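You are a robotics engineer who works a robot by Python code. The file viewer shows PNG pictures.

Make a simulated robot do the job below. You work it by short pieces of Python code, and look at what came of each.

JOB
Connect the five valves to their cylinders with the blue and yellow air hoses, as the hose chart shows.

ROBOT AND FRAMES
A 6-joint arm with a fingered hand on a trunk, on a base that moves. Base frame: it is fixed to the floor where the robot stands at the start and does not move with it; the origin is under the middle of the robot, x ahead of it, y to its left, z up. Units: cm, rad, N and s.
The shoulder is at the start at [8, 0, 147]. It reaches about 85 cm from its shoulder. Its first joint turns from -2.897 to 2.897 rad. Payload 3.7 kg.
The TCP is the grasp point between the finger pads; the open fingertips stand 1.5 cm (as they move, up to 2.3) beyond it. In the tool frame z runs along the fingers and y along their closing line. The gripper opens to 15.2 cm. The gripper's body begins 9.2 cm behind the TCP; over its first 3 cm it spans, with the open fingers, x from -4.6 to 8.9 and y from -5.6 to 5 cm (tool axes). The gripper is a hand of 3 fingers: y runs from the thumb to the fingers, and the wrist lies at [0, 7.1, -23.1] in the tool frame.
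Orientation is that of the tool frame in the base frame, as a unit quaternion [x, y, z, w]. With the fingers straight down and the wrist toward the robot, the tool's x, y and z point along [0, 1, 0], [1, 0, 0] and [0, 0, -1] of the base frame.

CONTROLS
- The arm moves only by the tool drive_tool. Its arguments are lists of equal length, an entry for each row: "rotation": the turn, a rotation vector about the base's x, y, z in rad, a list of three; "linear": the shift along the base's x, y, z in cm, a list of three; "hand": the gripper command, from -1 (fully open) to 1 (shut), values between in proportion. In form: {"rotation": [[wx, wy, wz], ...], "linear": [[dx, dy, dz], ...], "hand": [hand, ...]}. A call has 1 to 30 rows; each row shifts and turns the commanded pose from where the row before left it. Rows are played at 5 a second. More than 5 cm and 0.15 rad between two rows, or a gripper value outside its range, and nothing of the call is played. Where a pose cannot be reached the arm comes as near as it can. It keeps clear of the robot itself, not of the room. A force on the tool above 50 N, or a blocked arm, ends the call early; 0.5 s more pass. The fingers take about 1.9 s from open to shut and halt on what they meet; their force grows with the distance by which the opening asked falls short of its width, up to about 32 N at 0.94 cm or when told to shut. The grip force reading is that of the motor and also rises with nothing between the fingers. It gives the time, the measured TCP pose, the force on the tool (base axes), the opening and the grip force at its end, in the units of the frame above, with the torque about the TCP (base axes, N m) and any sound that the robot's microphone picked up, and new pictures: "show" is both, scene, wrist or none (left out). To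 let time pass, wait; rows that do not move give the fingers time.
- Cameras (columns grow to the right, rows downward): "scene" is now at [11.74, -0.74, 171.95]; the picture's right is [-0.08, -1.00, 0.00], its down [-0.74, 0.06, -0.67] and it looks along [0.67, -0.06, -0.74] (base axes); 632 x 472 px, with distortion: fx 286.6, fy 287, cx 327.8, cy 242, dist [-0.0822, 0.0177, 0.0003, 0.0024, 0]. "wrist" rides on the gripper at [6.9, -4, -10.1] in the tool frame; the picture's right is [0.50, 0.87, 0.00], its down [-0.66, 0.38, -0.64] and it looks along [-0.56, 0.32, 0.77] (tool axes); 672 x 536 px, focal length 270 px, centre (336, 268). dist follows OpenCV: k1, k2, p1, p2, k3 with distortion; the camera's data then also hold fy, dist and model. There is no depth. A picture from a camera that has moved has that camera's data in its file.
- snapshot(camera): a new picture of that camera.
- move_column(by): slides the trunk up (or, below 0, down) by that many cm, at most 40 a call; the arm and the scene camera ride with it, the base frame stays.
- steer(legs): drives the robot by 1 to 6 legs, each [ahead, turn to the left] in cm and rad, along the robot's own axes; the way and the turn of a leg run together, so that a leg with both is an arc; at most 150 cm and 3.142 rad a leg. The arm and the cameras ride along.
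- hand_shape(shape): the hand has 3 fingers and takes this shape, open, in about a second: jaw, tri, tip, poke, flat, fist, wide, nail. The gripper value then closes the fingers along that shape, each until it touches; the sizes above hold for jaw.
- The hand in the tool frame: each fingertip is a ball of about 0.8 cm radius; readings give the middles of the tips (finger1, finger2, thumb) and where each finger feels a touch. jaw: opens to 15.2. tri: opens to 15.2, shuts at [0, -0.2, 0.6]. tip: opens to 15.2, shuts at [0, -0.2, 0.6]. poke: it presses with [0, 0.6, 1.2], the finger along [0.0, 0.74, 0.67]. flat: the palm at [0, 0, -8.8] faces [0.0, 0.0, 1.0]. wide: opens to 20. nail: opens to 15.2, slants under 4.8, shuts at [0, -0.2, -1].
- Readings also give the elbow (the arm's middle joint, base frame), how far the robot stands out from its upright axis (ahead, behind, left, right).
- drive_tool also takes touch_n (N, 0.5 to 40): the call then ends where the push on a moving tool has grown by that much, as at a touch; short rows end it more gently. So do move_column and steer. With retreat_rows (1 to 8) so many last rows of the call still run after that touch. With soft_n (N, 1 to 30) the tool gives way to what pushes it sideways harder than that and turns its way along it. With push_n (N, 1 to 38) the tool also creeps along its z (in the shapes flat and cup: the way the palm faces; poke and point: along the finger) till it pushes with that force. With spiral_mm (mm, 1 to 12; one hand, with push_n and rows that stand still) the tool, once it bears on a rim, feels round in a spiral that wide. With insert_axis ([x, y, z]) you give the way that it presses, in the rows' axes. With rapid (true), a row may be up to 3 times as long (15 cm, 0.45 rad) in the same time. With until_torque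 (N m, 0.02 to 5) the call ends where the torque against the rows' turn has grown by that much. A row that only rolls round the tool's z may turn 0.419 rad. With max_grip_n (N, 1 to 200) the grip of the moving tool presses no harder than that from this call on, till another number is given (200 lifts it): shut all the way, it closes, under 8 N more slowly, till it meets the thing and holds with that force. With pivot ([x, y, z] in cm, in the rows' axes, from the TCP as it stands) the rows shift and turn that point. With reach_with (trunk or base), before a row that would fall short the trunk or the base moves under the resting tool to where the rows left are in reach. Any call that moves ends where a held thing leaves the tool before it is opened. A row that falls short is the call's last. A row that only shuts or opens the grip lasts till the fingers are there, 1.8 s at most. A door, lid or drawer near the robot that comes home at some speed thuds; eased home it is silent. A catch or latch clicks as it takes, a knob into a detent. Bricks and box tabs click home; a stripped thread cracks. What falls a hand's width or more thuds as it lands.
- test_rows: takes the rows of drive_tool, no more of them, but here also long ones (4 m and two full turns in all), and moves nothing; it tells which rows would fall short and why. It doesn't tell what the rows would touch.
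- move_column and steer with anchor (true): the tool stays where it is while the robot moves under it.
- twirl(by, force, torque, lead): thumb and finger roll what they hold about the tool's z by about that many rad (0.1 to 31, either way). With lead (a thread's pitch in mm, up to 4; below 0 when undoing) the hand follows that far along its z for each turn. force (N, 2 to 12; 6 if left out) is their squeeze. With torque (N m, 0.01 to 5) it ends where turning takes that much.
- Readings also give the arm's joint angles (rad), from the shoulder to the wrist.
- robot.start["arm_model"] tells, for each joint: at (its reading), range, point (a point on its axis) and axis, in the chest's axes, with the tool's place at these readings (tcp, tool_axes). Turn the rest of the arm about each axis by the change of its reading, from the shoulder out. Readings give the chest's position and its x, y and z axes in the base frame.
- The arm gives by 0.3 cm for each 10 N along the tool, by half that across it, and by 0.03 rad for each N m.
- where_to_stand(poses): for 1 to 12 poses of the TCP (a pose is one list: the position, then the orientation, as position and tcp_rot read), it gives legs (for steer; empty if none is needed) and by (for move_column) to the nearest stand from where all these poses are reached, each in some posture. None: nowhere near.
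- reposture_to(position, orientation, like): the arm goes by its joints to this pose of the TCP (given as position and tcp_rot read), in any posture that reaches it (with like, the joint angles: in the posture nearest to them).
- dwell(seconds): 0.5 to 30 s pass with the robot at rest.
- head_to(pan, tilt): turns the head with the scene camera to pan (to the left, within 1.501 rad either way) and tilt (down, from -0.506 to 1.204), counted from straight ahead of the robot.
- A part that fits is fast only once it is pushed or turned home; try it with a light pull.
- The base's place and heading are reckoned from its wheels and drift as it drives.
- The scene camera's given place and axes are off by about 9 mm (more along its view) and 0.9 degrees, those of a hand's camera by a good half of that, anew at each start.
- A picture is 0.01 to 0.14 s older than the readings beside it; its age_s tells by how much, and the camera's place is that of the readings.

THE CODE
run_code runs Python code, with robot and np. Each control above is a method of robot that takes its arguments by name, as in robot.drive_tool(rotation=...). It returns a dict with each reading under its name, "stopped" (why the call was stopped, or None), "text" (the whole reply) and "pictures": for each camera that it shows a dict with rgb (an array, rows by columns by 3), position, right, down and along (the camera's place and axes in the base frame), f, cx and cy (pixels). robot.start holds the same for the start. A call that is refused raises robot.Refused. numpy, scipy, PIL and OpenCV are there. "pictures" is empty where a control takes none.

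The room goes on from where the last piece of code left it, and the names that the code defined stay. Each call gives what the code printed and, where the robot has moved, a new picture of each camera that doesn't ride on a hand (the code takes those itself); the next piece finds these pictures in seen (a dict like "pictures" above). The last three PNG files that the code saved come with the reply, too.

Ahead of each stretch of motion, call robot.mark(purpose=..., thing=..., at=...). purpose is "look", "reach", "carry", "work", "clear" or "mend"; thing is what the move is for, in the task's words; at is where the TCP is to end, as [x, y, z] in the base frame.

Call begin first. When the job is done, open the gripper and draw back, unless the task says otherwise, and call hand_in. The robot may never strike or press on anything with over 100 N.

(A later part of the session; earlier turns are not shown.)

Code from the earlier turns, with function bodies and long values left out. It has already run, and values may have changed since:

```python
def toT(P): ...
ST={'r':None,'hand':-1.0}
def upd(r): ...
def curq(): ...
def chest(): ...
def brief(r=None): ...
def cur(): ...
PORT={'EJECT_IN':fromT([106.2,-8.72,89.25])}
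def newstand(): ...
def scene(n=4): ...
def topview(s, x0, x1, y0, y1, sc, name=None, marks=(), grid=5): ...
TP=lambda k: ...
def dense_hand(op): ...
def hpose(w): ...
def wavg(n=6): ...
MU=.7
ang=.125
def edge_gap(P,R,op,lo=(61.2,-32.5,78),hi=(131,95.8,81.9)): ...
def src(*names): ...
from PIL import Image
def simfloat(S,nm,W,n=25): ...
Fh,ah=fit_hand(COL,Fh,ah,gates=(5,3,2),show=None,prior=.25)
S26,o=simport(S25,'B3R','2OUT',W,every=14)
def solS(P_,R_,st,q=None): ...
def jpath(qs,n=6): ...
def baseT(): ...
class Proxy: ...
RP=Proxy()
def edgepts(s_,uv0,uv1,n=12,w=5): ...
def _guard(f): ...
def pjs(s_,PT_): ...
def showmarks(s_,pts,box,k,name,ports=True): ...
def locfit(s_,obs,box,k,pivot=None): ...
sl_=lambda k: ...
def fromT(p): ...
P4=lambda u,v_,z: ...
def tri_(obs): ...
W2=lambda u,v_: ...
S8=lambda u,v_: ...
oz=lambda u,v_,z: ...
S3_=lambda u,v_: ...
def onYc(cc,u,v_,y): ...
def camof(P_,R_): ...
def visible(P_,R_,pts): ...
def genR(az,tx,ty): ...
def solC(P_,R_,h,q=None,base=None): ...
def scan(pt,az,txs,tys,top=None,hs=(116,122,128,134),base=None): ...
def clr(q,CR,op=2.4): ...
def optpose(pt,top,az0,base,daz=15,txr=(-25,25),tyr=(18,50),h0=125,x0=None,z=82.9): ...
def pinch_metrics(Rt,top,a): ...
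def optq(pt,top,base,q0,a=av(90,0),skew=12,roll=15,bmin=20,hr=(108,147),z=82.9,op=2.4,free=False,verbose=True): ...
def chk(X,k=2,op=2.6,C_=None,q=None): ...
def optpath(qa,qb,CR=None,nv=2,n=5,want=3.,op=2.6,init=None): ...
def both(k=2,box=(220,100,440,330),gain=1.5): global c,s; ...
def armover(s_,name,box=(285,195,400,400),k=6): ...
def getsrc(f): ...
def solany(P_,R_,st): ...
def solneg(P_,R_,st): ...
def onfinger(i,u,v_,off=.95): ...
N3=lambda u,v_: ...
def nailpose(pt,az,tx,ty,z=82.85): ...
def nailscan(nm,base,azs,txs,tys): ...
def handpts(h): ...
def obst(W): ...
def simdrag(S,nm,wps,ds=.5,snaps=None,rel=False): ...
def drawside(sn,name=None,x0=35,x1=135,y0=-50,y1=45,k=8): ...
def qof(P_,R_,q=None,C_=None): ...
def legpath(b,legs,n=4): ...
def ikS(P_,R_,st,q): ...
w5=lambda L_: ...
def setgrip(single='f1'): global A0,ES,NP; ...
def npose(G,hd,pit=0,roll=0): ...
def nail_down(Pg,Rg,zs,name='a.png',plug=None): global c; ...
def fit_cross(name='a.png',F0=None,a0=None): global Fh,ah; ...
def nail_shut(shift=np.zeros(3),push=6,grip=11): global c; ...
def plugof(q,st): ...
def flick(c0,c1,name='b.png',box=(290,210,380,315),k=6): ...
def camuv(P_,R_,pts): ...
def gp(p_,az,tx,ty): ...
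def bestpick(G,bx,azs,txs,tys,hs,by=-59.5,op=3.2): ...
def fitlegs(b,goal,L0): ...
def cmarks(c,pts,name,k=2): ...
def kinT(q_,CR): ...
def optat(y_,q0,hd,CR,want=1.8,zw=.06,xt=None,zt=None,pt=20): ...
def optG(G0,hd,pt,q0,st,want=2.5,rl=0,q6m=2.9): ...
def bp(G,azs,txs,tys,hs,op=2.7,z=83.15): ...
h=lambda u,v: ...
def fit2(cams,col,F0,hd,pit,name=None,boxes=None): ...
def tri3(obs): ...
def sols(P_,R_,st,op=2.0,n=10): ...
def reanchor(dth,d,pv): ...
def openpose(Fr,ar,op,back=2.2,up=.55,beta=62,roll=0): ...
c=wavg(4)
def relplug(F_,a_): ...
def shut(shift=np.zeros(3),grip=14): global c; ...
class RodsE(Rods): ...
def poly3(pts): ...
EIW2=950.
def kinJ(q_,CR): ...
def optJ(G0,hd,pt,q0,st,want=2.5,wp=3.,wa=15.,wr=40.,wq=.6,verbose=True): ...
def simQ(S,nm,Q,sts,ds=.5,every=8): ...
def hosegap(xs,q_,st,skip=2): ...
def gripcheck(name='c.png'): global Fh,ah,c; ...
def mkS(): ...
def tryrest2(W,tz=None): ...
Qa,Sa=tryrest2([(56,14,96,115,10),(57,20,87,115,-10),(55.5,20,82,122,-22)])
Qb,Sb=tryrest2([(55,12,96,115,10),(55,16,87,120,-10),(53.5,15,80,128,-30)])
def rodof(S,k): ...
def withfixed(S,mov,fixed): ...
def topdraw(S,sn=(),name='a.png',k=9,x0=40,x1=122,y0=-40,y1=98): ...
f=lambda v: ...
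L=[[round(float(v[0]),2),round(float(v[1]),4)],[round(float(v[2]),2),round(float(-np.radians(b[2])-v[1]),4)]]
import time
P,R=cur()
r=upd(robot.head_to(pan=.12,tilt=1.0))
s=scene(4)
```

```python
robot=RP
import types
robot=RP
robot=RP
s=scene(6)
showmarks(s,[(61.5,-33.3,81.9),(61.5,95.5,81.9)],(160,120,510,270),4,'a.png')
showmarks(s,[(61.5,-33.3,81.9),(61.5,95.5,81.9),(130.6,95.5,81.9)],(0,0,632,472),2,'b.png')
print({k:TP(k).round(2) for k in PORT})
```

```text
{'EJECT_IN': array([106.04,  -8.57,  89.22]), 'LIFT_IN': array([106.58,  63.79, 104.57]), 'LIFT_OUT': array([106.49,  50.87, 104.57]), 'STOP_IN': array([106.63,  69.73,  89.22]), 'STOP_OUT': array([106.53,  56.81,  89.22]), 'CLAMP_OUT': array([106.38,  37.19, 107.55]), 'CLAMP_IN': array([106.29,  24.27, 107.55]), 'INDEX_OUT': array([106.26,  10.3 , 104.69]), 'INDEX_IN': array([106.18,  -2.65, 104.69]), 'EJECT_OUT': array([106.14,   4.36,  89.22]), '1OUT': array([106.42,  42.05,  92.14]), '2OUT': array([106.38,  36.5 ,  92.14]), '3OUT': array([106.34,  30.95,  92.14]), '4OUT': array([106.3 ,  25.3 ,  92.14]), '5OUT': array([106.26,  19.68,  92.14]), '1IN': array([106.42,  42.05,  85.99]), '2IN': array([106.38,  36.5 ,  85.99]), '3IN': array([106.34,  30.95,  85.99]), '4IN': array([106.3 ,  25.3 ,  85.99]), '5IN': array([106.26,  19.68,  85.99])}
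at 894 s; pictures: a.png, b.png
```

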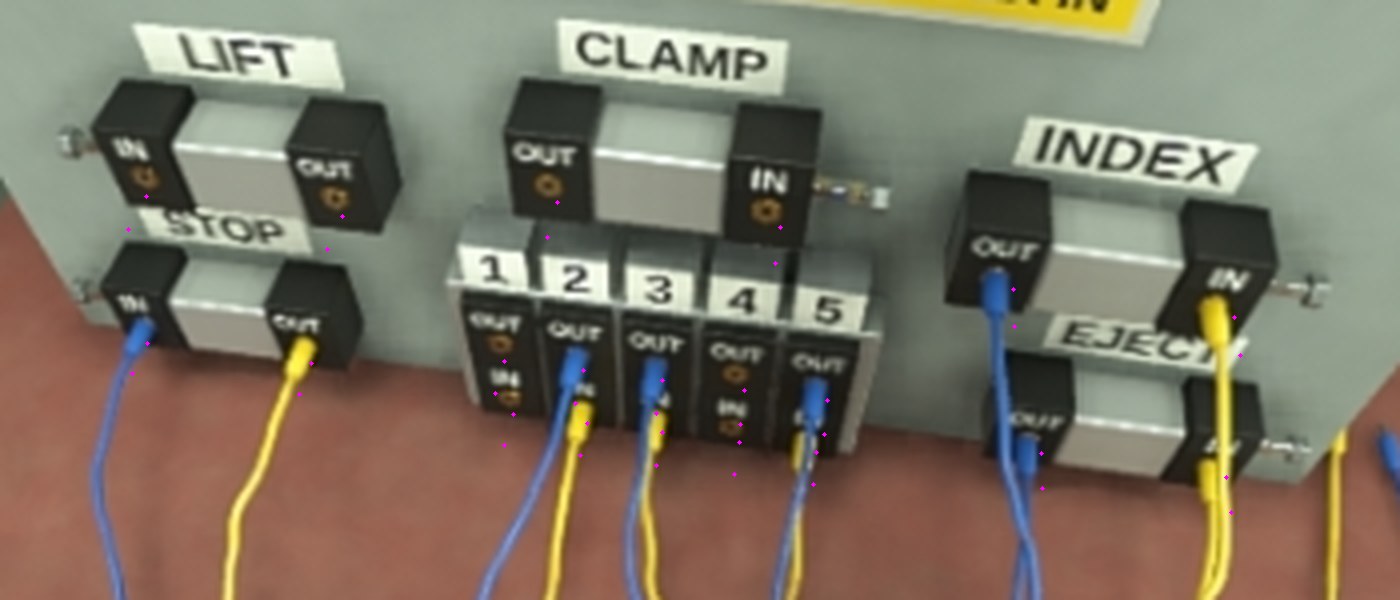

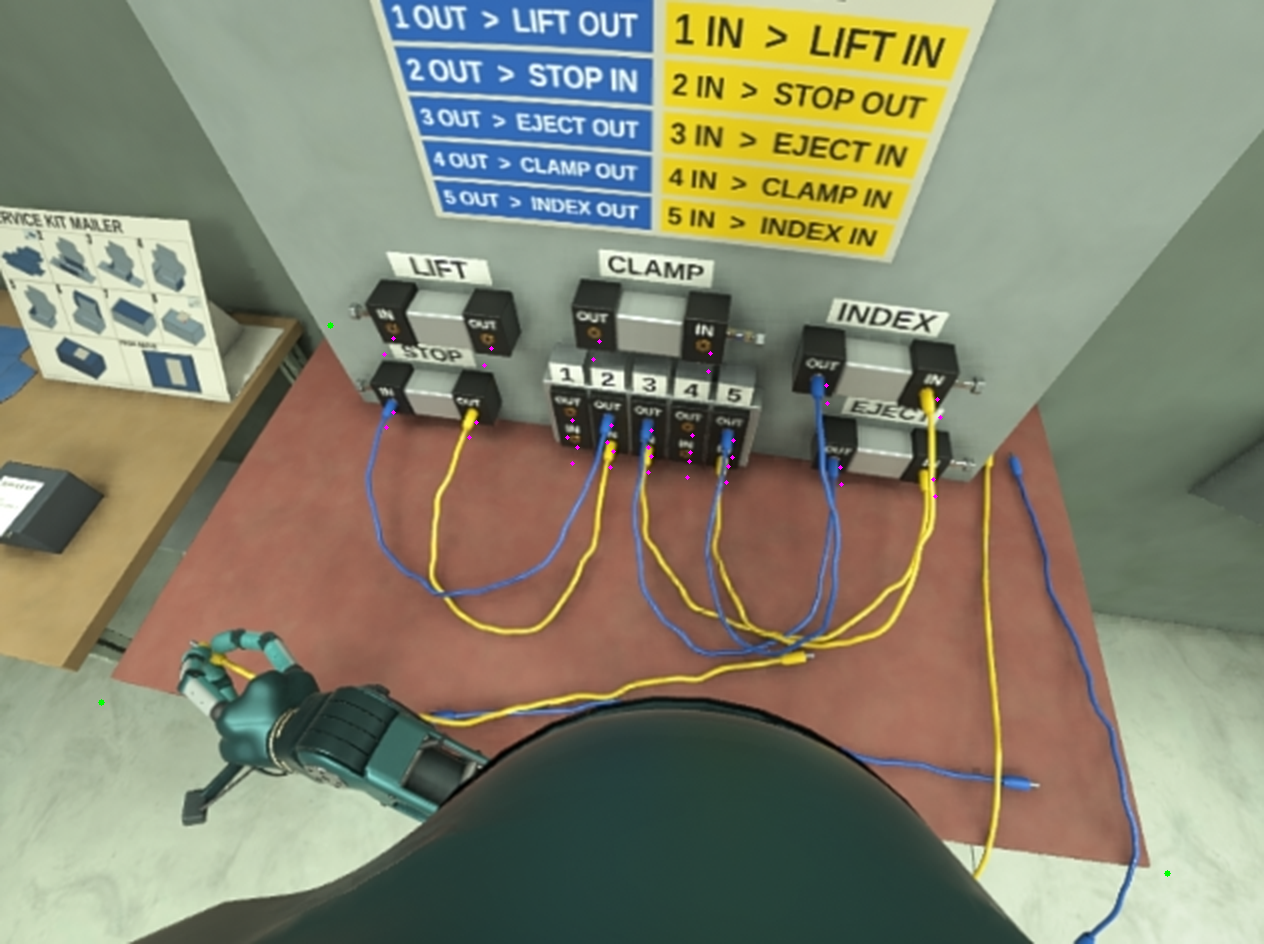

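```python
robot=RP
box=(160,120,510,270)
cv=lambda u,v:((u/2-160)*4,(v/2-120)*4)
obs=[(TP('LIFT_IN'),(146,177)),(TP('LIFT_OUT'),(335,197)),(TP('CLAMP_OUT'),(549,185)),(TP('CLAMP_IN'),(767,210)),(TP('1OUT'),(501,344)),(TP('1IN'),(510,397)),(TP('4OUT'),(735,373)),(TP('4IN'),(731,427))]
o,pv=locfit(s,obs,box,4)
obs2=obs+[((61.5,-33.3,81.9),cv(1150,865)),((61.5,95.5,81.9),cv(113,678))]
o2,pv=locfit(s,obs2,box,4)
print(pv)
cmarks(c,[TP('LIFT_IN'),TP('STOP_IN'),TP('STOP_OUT'),(61.5,95.5,81.9),(130.6,95.5,81.9)],'a.png')
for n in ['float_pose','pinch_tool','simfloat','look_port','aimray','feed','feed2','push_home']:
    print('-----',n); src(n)
```

```text
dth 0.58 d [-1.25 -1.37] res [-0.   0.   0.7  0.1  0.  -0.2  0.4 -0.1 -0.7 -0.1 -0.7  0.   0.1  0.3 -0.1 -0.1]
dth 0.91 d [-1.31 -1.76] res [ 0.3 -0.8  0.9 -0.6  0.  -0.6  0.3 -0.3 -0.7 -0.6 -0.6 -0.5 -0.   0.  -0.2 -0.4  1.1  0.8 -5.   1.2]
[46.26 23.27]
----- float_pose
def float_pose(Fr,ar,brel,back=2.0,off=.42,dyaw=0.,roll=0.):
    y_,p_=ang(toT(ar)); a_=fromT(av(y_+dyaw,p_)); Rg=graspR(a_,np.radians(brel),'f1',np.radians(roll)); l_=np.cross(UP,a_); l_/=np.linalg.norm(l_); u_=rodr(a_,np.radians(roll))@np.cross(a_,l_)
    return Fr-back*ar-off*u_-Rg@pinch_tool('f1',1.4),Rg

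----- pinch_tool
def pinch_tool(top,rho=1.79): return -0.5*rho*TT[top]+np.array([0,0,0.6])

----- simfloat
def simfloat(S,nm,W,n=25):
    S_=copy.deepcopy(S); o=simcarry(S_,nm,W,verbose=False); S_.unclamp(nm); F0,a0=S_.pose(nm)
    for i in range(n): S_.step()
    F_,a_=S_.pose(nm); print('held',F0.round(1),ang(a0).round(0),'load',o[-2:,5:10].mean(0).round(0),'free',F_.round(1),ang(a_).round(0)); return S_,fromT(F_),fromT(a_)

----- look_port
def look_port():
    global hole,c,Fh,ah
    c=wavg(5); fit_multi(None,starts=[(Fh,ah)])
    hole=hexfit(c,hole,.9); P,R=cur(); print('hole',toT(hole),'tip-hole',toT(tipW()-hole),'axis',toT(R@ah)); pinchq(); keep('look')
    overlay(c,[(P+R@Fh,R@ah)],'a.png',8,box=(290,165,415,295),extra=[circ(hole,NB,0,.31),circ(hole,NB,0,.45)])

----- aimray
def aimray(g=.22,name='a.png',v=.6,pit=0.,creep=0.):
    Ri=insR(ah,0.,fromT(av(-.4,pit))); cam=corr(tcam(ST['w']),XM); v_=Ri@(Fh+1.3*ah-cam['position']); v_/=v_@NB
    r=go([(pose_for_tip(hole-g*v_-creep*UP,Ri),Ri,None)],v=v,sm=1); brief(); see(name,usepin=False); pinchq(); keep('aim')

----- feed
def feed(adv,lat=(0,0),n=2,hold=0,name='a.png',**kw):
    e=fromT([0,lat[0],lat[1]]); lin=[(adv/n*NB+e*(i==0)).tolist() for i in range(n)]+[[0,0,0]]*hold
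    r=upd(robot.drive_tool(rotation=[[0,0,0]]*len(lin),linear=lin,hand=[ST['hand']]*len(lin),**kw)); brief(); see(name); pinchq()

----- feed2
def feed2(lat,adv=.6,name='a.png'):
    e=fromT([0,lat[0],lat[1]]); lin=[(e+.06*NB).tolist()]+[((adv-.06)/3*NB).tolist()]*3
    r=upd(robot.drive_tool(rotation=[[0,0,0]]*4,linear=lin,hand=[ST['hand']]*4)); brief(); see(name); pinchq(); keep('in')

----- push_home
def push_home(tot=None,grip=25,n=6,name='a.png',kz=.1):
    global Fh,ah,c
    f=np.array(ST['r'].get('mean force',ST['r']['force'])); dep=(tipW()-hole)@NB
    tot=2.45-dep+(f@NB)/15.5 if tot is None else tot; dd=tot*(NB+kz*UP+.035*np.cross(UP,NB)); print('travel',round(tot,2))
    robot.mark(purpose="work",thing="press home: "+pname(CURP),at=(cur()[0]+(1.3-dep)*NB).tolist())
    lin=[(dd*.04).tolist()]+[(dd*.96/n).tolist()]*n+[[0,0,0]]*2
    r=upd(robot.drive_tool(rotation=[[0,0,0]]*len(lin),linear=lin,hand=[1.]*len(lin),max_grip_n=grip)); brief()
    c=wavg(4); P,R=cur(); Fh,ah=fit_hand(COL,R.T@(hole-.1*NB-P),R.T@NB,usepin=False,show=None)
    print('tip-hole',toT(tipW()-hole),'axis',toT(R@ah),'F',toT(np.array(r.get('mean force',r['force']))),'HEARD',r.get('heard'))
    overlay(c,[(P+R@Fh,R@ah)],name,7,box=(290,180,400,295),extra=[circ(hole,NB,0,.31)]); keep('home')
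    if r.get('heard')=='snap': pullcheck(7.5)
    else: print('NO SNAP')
at 894 s; pictures: a.png
```

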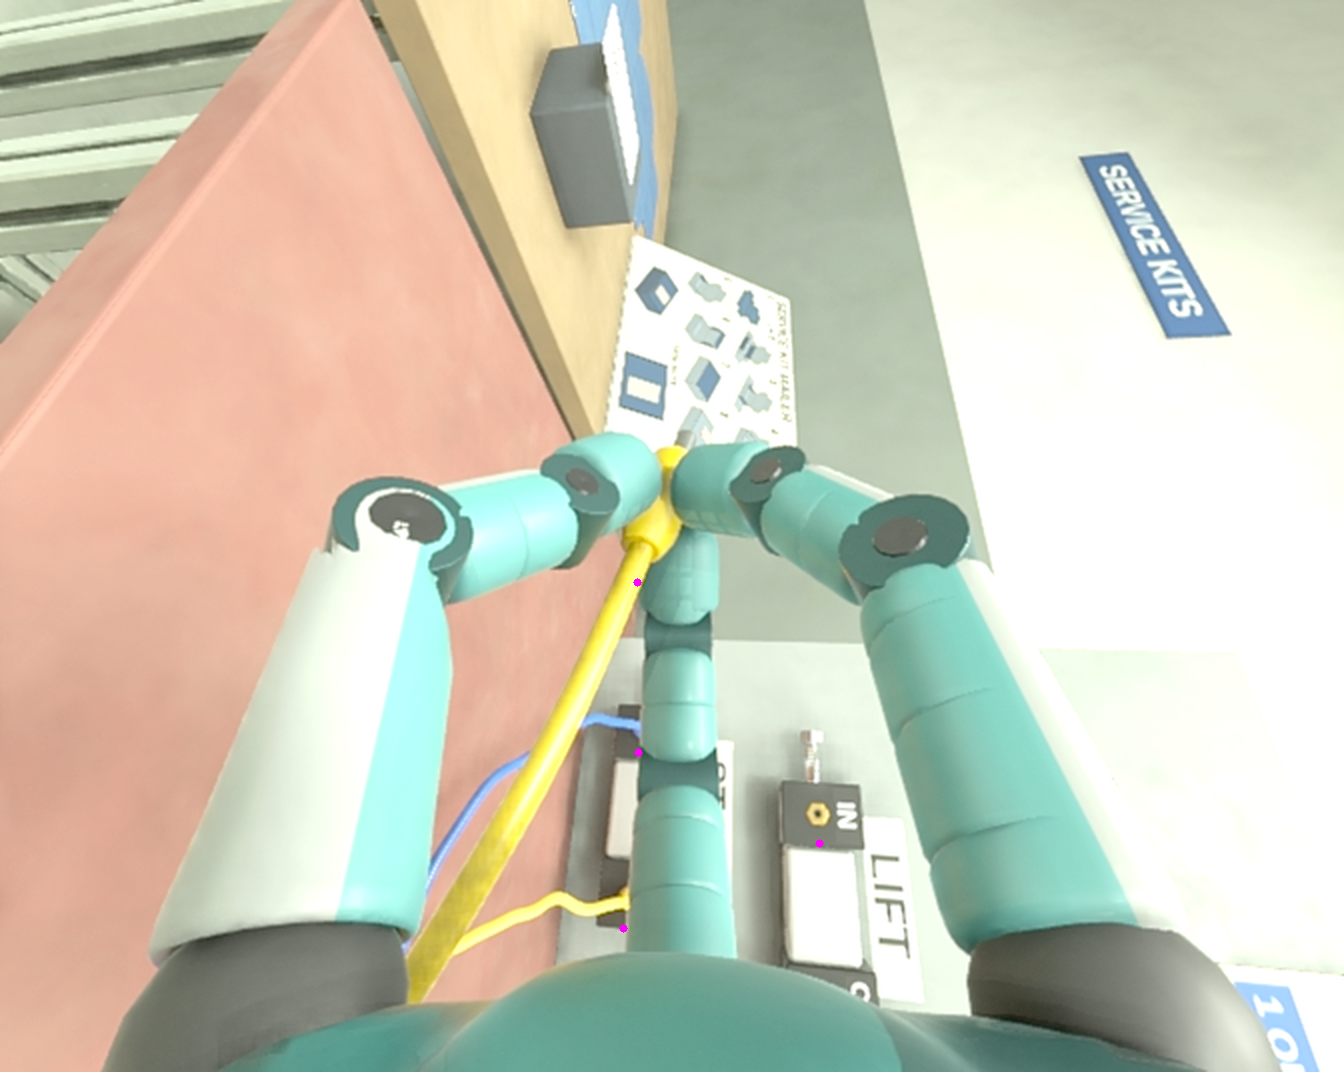

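```python
robot=RP
reanchor(.75,(-1.28,-1.56),pv)
r=upd(robot.dwell(seconds=.5)) if False else None
c=wavg(3); s=scene(6)
print(baseT(),toT(cur()[0]))
cmarks(c,[TP('LIFT_IN'),TP('STOP_IN'),TP('STOP_OUT'),(61.5,95.5,81.9),(130.6,95.5,81.9)],'a.png')
topview(s,50,118,-38,98,11,'b.png')
showmarks(s,[(61.5,-33.3,81.9),(61.5,95.5,81.9)],(160,120,510,270),4,'c.png')
```

```text
base [44.98 21.71  2.33]
[44.98 21.71  2.33] [64.48 70.37 97.72]
at 894 s; pictures: a.png, b.png, c.png
```

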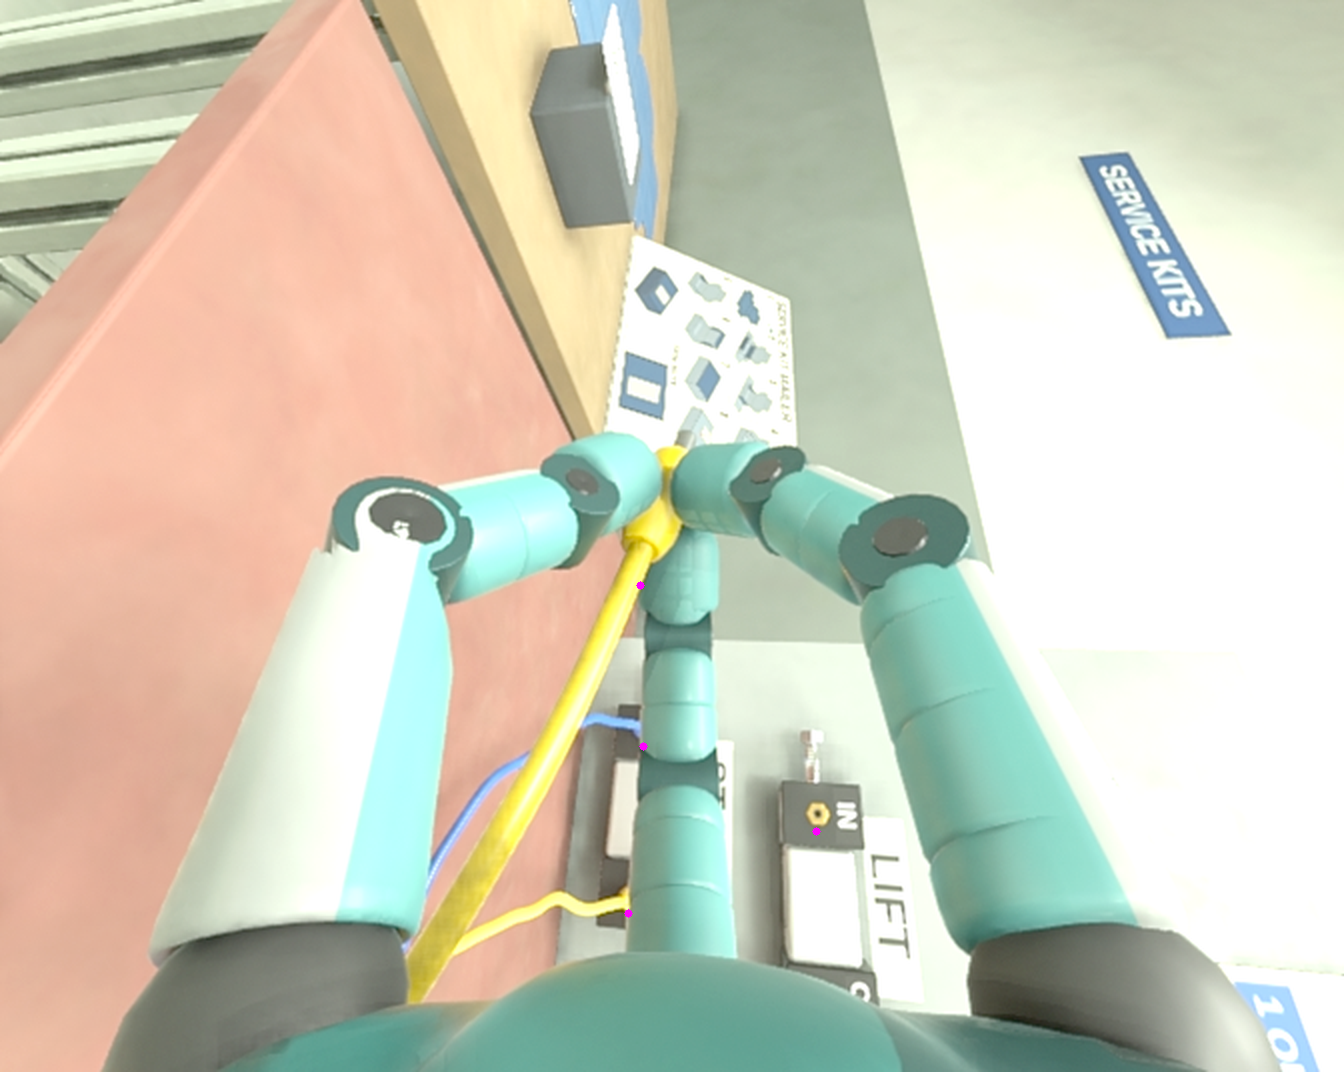

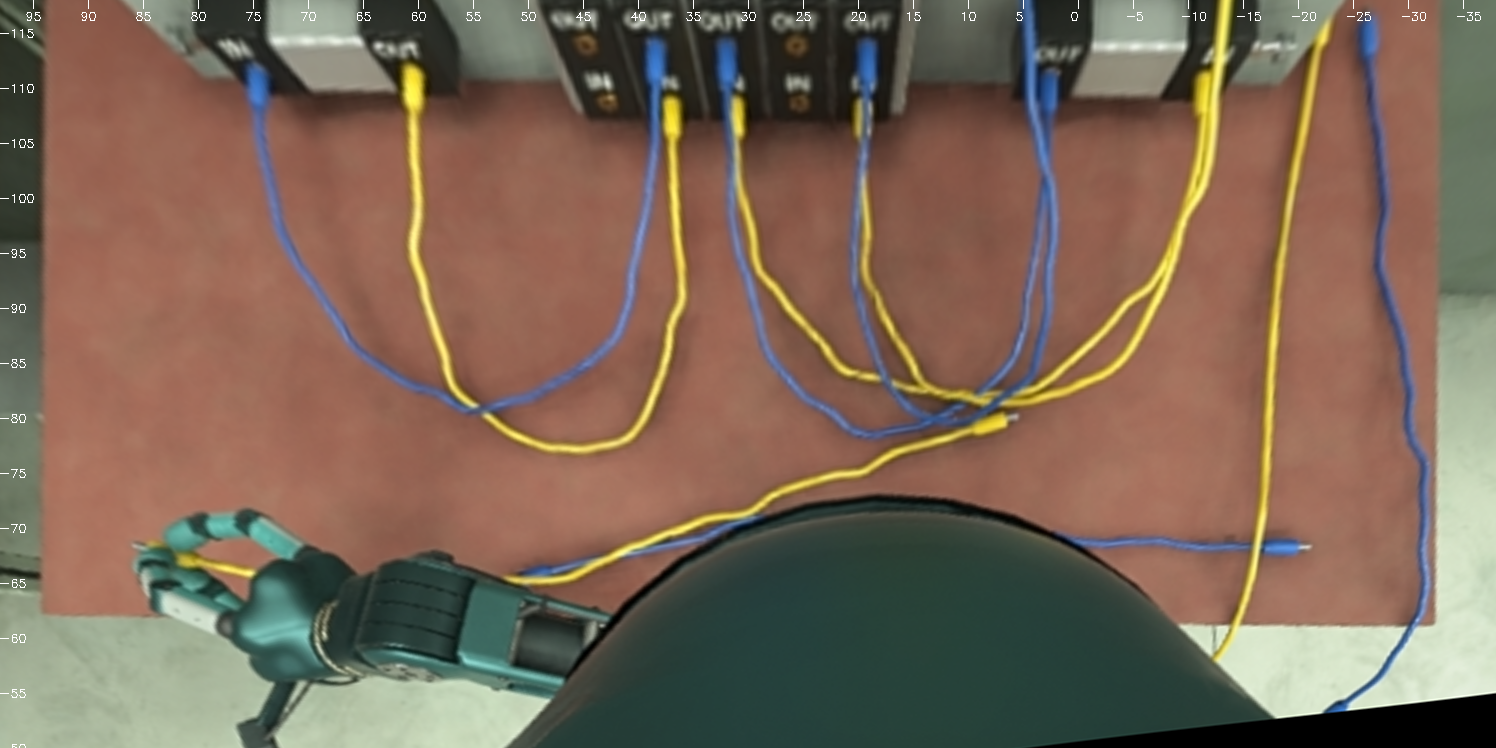

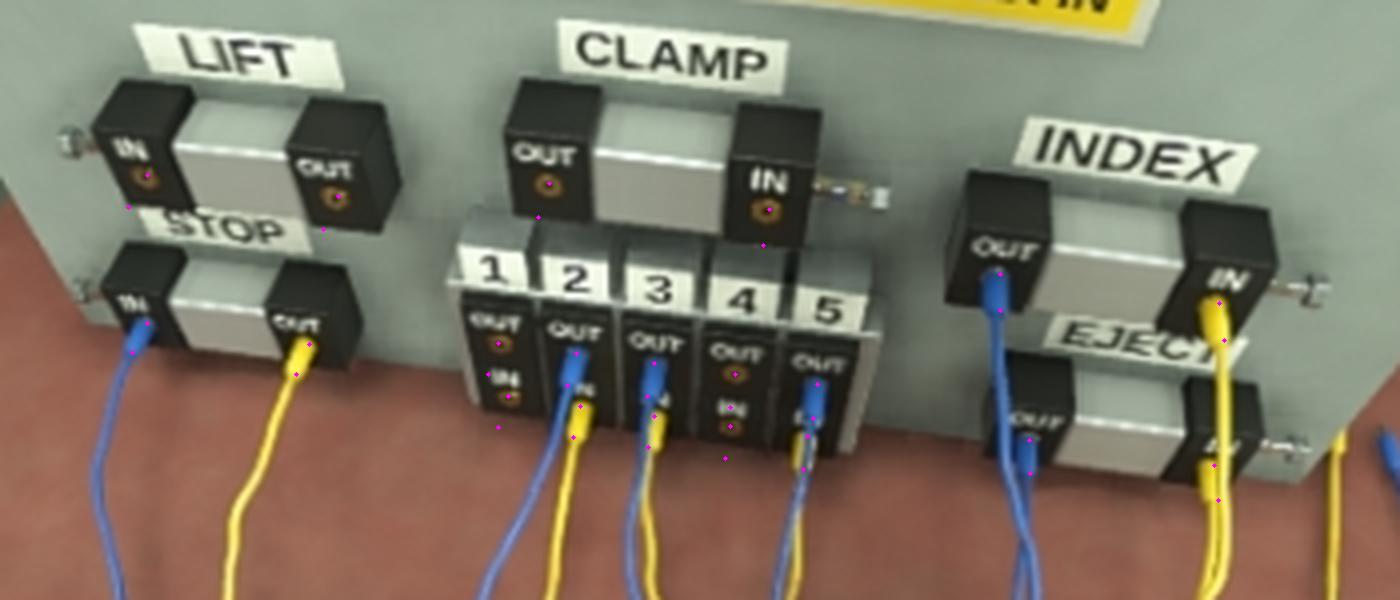

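```python
robot=RP
robot=RP
print(RodsE.__mro__)
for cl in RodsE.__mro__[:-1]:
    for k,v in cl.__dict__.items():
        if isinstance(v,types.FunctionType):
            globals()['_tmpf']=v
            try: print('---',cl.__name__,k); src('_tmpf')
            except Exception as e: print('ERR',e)
for k in ('Y3','B3','Y1','B1','Y2','B2'): print(k,rodof(S26,k)[::3].round(1).tolist())
print(S26.names, Sb.names, Sa.names)
```

```text
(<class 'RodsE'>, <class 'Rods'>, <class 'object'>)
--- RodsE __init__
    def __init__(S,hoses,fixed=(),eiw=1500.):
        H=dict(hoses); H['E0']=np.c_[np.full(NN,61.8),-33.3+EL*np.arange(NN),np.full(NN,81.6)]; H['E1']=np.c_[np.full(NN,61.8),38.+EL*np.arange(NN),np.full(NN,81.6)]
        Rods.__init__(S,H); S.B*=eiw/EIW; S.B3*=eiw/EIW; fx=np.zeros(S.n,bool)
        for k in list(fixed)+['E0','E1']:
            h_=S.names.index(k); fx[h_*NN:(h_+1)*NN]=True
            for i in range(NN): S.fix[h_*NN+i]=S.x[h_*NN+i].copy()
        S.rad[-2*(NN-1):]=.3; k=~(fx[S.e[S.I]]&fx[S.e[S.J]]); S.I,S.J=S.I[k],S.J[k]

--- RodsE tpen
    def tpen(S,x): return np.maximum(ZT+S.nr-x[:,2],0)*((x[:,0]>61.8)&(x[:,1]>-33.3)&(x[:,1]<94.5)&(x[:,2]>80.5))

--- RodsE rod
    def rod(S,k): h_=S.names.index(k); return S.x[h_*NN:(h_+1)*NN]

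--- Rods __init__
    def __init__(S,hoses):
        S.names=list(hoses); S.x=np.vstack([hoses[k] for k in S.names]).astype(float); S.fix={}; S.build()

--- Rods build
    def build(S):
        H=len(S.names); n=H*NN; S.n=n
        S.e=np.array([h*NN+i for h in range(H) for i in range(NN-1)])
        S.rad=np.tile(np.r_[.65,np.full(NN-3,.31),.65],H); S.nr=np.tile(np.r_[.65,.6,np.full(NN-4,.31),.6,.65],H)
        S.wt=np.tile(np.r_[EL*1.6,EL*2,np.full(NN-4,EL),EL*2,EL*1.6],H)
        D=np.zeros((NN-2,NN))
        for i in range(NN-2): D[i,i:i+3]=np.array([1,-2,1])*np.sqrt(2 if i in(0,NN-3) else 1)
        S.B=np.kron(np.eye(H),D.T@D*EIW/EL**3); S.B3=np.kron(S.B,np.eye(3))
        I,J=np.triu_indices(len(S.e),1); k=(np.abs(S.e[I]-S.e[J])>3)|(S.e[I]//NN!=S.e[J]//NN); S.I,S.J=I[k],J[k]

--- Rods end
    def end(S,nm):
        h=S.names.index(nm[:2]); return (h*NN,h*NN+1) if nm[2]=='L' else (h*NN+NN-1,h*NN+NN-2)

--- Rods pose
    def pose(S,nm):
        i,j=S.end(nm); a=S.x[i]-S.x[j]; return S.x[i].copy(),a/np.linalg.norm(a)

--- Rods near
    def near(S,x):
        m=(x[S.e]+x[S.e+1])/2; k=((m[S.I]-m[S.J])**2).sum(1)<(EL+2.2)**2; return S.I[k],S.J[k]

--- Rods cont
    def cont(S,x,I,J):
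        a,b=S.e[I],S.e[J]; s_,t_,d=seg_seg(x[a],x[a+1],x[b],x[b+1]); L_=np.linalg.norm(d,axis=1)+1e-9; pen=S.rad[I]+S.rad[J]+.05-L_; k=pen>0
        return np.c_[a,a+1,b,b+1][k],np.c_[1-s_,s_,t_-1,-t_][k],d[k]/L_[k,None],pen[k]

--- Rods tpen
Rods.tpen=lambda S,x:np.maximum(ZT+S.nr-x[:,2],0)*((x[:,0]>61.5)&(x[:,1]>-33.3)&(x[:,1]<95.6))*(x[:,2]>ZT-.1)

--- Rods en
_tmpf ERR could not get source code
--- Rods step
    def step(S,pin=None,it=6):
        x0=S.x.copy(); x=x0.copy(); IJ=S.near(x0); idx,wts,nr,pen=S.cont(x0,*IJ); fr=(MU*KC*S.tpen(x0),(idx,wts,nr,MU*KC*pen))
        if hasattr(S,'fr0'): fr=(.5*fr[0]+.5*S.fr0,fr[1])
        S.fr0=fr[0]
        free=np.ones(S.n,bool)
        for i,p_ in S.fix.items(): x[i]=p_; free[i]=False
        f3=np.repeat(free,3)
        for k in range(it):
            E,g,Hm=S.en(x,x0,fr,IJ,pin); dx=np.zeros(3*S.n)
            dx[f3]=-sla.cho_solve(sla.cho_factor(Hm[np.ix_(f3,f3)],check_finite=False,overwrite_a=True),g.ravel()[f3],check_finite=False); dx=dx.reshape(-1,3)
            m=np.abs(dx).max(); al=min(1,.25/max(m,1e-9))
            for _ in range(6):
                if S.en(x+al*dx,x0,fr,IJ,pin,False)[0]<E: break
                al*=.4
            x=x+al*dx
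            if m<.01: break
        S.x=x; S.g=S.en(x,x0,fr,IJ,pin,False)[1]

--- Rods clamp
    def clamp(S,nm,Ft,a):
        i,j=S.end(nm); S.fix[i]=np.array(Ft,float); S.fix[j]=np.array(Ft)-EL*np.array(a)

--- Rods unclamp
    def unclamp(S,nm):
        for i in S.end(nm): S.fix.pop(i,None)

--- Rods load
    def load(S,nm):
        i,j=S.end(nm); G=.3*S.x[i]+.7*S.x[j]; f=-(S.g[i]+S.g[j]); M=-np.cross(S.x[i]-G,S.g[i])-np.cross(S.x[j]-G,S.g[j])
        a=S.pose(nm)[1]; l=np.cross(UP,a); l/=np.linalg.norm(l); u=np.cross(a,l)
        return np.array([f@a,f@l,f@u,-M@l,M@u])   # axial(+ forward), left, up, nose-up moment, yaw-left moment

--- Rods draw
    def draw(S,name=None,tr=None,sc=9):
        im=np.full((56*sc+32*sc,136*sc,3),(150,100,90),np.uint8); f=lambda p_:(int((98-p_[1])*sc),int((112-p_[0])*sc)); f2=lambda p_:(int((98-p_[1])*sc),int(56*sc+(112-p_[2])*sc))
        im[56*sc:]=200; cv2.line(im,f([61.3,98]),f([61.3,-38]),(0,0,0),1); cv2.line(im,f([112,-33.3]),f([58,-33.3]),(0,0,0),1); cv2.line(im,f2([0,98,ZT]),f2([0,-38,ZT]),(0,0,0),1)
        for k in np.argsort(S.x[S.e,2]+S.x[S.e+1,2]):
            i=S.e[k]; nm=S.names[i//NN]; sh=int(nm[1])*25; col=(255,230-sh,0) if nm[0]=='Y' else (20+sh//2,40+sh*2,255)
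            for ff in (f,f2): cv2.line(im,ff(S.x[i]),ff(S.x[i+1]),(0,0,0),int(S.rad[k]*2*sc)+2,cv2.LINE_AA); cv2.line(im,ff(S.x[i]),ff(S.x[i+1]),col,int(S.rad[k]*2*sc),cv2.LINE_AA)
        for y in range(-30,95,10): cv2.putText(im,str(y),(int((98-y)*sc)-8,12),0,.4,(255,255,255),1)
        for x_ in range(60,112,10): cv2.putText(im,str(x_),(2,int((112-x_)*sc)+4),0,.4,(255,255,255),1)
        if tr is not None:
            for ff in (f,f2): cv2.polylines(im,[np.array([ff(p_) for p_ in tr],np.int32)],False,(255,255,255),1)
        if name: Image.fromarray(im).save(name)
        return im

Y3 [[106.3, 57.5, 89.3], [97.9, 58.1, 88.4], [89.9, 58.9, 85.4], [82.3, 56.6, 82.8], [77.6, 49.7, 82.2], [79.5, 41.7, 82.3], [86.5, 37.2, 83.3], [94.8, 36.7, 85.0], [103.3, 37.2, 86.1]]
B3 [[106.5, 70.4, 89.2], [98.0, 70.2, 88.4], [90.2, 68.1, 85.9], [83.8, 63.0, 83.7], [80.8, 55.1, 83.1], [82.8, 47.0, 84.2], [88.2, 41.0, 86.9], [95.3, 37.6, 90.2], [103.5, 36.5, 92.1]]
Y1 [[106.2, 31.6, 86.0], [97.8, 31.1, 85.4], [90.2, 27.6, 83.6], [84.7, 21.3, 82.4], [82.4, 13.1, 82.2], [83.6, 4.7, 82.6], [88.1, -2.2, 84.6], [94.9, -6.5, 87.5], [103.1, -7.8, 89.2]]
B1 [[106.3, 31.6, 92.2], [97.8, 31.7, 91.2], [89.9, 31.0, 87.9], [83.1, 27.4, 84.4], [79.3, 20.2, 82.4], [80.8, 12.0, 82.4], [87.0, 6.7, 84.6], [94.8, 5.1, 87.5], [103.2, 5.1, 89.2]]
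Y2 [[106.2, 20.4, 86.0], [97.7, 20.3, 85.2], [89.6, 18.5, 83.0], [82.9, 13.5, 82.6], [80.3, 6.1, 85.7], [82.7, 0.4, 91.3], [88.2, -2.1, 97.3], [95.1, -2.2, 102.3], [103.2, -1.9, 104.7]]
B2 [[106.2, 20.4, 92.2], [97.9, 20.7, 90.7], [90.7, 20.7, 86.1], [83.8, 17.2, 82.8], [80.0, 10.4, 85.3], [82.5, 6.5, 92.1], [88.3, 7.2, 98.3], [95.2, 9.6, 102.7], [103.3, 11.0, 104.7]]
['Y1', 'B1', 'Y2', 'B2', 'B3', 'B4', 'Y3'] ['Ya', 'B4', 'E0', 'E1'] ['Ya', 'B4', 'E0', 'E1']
at 894 s; pictures: none, as the robot has not moved
```

```python
robot=RP
P,R=cur(); F_=toT(P+R@Fh); a_=toT(R@ah); print(F_,ang(a_))
ya=poly3([F_,F_-3*a_,F_-10*a_+[0,0,-1.2],(63.2,55,89.5),(65.3,46.5,84),(67.5,41,82.9),(70.7,34),(71.5,30),(73,27),(75,20),(77,16),(79.7,6.5)])
print(ya[-1],ya[:8].round(1))
b4=poly3([(66,50.3),(68,38),(70.5,29),(71,20),(70,10),(68.7,0),(68.6,-10),(68.3,-20)]); print(b4[-1])
FIX={k:rodof(S26,k) for k in ('Y3','B3')}
for k in FIX: FIX[k][:,1]-=.5
S30=RodsE({'Ya':ya,'B4':b4,**FIX},fixed=('Y3','B3'),eiw=EIW2); S30.clamp('YaL',F_,a_)
t0=time.time()
for i in range(15): S30.step()
print(time.time()-t0,S30.pose('YaR'),S30.load('YaL'))
topdraw(S30)
print(S30.rod('Ya')[:12].round(1))
ims=[]
for W in ([[61,72,90,100,0],[57.5,76,82.9,120,-8]],[[61,72,90,100,0],[57.5,72,82.9,115,-8]],[[61,72,90,100,0],[57,72,82.7,130,-8]]):
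    S_,F1,a1=simfloat(S30,'YaL',W,n=15); print(S_.rod('Ya')[:8].round(1).tolist())
```

```text
[65.49 72.53 97.36] [72.55  7.87]
[79.33  8.4  82.25] [[65.5 72.5 97.4]
 [64.6 69.8 97. ]
 [63.7 67.2 96.4]
 [62.9 64.6 95.5]
 [62.4 62.1 94.3]
 [62.4 59.6 92.8]
 [62.7 57.3 91.2]
 [63.2 55.  89.5]]
[ 68.28 -20.4   82.25]
0.2463698387145996 (array([79.53,  8.44, 82.55]), array([ 0.31, -0.95,  0.03])) [ -3.98  -0.43 -29.49 149.2   19.8 ]
[[65.5 72.5 97.4]
 [64.6 69.8 97. ]
 [63.9 67.2 96. ]
 [63.4 64.9 94.4]
 [63.2 62.8 92.5]
 [63.1 60.8 90.5]
 [63.2 58.7 88.6]
 [63.5 56.4 86.8]
 [64.  54.  85.4]
 [64.6 51.4 84.3]
 [65.4 48.8 83.6]
 [66.2 46.1 83.1]]
held [56.5 77.7 82.6] [120.  -8.] load [-40.  14. -30.  90. -73.] free [58.7 65.1 63.5] [109. -77.]
[[58.7, 65.1, 63.5], [58.9, 64.5, 66.3], [59.1, 63.9, 69.1], [59.3, 63.3, 71.9], [59.6, 62.4, 74.6], [59.9, 61.4, 77.3], [60.4, 60.0, 79.7], [61.1, 58.1, 81.8]]
held [56.7 73.8 82.6] [115.  -8.] load [ 18.  -0. -18.  66. -29.] free [58.1 60.7 63.4] [114. -78.]
[[58.1, 60.7, 63.4], [58.3, 60.1, 66.2], [58.6, 59.6, 69.0], [58.8, 59.0, 71.8], [59.2, 58.2, 74.5], [59.6, 57.3, 77.2], [60.2, 56.0, 79.7], [61.1, 54.3, 81.7]]
held [55.7 73.5 82.4] [130.  -8.] load [ 10.   2. -20.  68. -66.] free [58.2 61.8 63.7] [111. -76.]
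[[58.2, 61.8, 63.7], [58.5, 61.2, 66.5], [58.7, 60.5, 69.3], [59.0, 59.8, 72.0], [59.3, 59.0, 74.7], [59.8, 58.0, 77.4], [60.3, 56.6, 79.8], [61.2, 54.7, 81.8]]
at 894 s; pictures: a.png
```

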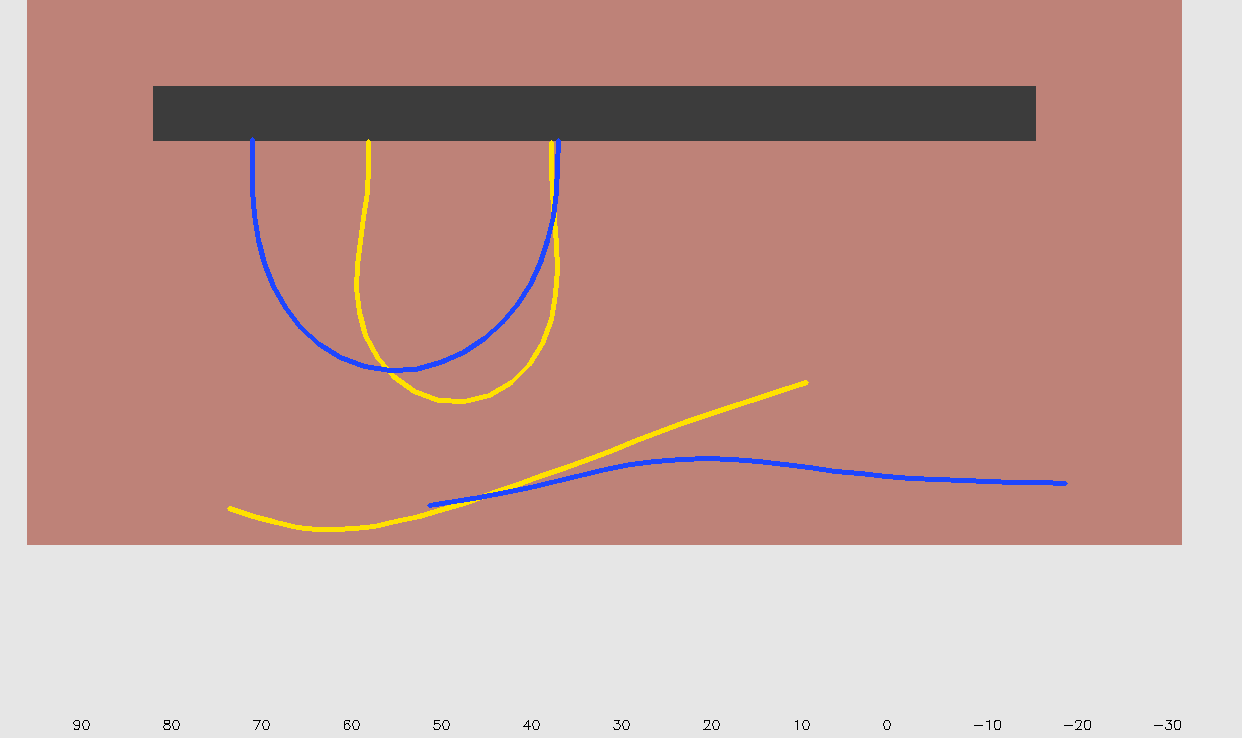

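```python
robot=RP
print(MU)
def endcheck(W):
    Pp,Rp=hpose(np.array(W[-1],float)); st=[*baseT(),chest()[0][2]]
    return edge_gap(Pp,Rp,2.5),sols(Pp,Rp,st)
C={'a':[[71,76,93,78,0],[71,79,87,90,-15],[64,81,83.5,110,-22],[58.3,80,81.3,122,-25]],
   'b':[[72,76,93,78,0],[72,78,87,90,-15],[65,80,84,115,-22],[58,78,81.6,130,-25]],
   'c':[[74,75,93,75,0],[74,77,87,90,-18],[66,79,85,120,-22],[58.3,77,81.8,138,-22]],
   'd':[[76,73,93,70,0],[75,75,87,95,-18],[66,77,85,125,-22],[58,74,81.8,145,-22]]}
sn=[]
for k,W in C.items():
    print(k,endcheck(W))
    S_,F1,a1=simfloat(S30,'YaL',W,n=25); print(S_.rod('Ya')[:12:2].round(1).tolist()); sn.append(S_.rod('Ya').copy())
topdraw(S30,sn)
```

```text
0.7
a ((np.float64(-0.9), 11), [])
held [57.3 81.5 80.5] [122. -25.] load [-22.   4. -37. 146. -29.] free [57.5 78.9 74.6] [116. -47.]
[[57.5, 78.9, 74.6], [59.2, 75.4, 78.7], [61.3, 71.2, 82.0], [63.8, 66.2, 82.9], [66.2, 61.0, 82.5], [68.4, 55.8, 82.2]]
b ((np.float64(-0.9), 11), [])
held [56.8 79.4 80.8] [130. -25.] load [-12.   6. -33. 141. -43.] free [57.8 79.3 78.2] [118. -30.]
[[57.8, 79.3, 78.2], [60.1, 74.9, 81.0], [62.6, 70.1, 82.6], [65.2, 65.0, 82.5], [67.5, 59.8, 82.2], [69.4, 54.4, 82.2]]
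c ((np.float64(-0.9), 11), [])
held [56.9 78.2 81.1] [138. -22.] load [-13.  10. -32. 130. -74.] free [57.6 78.2 78.2] [120. -30.]
[[57.6, 78.2, 78.2], [60.0, 73.9, 81.0], [62.7, 69.1, 82.6], [65.5, 64.1, 82.5], [67.9, 59.0, 82.2], [69.9, 53.6, 82.2]]
d ((np.float64(-0.9), 11), [])
held [56.5 75.1 81.1] [145. -22.] load [  2.   4. -25. 115. -59.] free [57.6 76.3 79.3] [121. -23.]
[[57.6, 76.3, 79.3], [60.3, 71.8, 81.5], [63.2, 67.0, 82.5], [66.0, 62.1, 82.4], [68.4, 56.9, 82.2], [70.0, 51.4, 82.2]]
at 894 s; pictures: a.png
```

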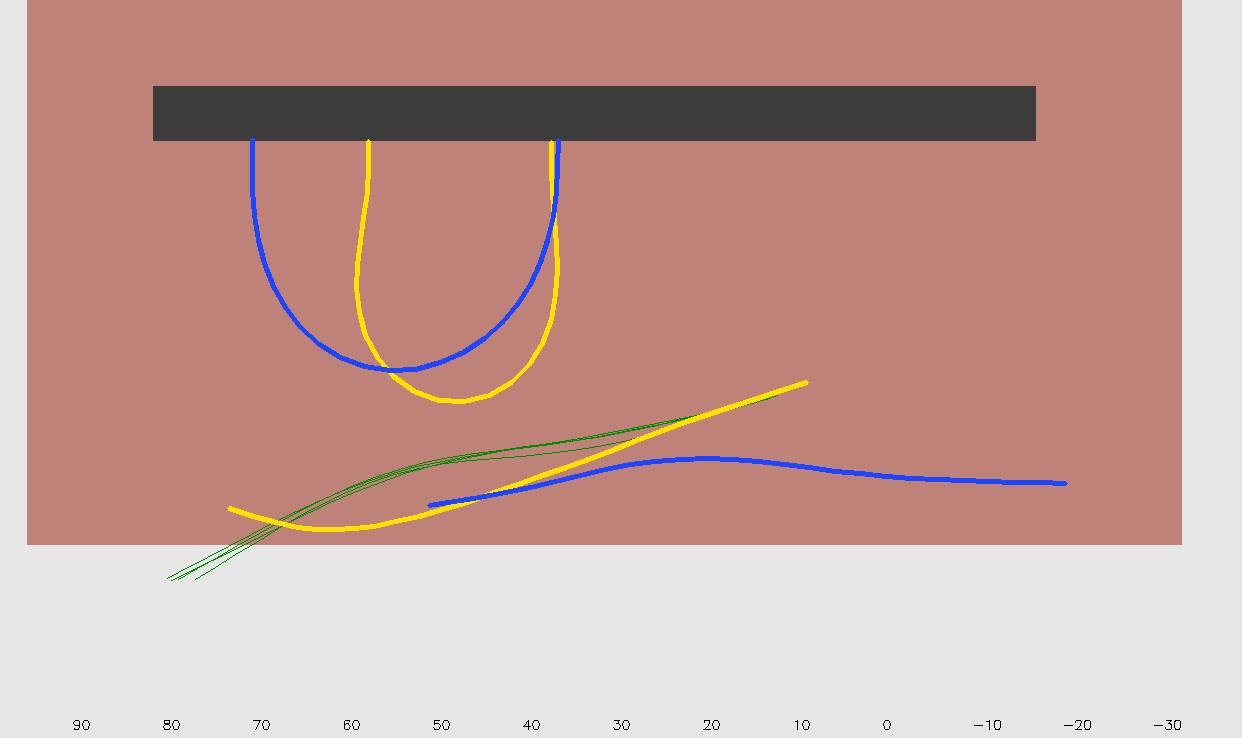

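```python
robot=RP
st=[*baseT(),chest()[0][2]]; q0=curq(); print(q0,st)
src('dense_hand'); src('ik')
print(dense_hand(2.5).round(1)[:24])
for hd in (110,120,130):
  for x,z,pt in ((58.5,80.2,-23),(58,79,-32),(57.3,76.5,-45),(56.5,73,-57),(56,70,-66)):
    o=[]
    for ro in (-40,-20,0,20):
        Pp,Rp=hpose(np.array([x,76,z,hd,pt,ro],float)); g=edge_gap(Pp,Rp,2.5); q_,e,k,cl=ikS(Pp,Rp,st,q0)
        o.append((ro,float(g[0]),g[1],float(e),round(q_[4],2)))
    print(hd,x,z,pt,o)
```

```text
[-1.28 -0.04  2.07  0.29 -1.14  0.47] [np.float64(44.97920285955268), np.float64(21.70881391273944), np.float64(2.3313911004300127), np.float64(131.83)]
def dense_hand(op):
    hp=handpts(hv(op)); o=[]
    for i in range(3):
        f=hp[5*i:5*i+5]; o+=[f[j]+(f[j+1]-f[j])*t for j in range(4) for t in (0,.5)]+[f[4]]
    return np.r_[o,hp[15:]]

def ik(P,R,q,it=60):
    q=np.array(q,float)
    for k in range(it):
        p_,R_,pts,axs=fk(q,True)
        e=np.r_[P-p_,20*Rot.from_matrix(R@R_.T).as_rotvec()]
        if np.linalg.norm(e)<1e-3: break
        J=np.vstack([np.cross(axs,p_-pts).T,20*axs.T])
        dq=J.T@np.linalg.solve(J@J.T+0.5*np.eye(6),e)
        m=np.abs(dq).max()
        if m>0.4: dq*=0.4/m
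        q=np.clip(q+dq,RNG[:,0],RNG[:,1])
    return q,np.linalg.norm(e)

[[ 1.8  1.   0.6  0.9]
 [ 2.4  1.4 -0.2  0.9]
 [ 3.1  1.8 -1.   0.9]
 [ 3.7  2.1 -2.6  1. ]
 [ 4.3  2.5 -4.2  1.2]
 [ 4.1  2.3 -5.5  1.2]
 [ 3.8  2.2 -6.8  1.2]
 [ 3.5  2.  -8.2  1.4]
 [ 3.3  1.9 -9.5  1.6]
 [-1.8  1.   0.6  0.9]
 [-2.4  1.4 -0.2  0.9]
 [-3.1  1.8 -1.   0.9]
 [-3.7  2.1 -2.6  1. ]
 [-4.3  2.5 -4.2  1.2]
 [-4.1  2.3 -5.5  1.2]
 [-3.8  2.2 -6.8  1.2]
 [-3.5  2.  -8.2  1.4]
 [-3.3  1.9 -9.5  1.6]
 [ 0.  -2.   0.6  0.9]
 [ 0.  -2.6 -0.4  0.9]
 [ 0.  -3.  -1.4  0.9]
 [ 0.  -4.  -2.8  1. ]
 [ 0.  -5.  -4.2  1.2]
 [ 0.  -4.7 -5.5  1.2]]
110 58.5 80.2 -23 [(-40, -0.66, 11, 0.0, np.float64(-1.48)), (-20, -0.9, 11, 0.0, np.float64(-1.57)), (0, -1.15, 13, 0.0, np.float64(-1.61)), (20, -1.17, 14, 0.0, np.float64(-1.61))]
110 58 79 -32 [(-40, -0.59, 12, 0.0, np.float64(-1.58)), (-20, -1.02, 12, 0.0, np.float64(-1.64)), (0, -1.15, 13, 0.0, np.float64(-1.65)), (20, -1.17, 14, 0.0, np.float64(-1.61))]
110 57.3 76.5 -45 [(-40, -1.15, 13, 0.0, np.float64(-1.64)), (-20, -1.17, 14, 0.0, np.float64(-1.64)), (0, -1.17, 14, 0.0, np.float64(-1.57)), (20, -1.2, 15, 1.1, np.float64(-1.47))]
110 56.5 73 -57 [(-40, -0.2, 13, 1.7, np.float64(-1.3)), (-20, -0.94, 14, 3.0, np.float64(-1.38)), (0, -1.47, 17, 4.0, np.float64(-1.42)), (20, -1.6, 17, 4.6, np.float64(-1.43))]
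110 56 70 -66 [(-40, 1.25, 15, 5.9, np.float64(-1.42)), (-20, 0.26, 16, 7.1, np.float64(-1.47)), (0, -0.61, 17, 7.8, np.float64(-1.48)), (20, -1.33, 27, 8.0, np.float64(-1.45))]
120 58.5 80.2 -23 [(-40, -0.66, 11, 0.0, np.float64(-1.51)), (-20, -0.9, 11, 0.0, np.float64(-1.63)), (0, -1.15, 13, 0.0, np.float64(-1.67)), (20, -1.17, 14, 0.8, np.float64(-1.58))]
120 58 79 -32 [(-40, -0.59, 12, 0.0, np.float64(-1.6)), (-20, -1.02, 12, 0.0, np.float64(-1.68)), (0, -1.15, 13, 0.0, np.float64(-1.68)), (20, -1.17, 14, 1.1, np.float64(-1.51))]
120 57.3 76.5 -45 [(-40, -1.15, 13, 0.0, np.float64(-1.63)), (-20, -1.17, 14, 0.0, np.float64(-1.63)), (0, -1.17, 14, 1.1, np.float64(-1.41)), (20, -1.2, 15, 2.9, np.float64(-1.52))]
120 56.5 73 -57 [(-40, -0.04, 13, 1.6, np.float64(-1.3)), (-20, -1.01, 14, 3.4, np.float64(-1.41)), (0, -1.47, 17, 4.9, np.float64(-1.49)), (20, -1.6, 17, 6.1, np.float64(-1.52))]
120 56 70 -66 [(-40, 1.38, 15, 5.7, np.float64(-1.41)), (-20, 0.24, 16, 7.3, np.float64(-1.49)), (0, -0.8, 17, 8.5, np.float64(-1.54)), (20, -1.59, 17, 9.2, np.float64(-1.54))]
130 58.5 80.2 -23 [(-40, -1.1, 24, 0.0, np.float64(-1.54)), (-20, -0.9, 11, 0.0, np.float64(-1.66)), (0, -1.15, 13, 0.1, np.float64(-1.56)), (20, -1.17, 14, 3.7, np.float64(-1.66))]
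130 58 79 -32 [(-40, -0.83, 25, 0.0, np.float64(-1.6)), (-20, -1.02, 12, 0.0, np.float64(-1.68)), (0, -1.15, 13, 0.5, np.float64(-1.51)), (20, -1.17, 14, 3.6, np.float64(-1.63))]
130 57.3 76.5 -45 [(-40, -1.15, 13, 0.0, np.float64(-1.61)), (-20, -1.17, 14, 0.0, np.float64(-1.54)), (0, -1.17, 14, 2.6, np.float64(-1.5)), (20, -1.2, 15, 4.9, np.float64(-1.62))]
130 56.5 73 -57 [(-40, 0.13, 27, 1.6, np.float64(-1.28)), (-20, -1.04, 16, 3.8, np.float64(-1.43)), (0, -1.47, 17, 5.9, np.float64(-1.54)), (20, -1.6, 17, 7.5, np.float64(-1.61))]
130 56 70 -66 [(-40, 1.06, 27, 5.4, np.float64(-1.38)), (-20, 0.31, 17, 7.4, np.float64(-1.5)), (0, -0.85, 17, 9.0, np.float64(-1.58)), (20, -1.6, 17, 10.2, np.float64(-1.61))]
at 894 s; pictures: none, as the robot has not moved
```

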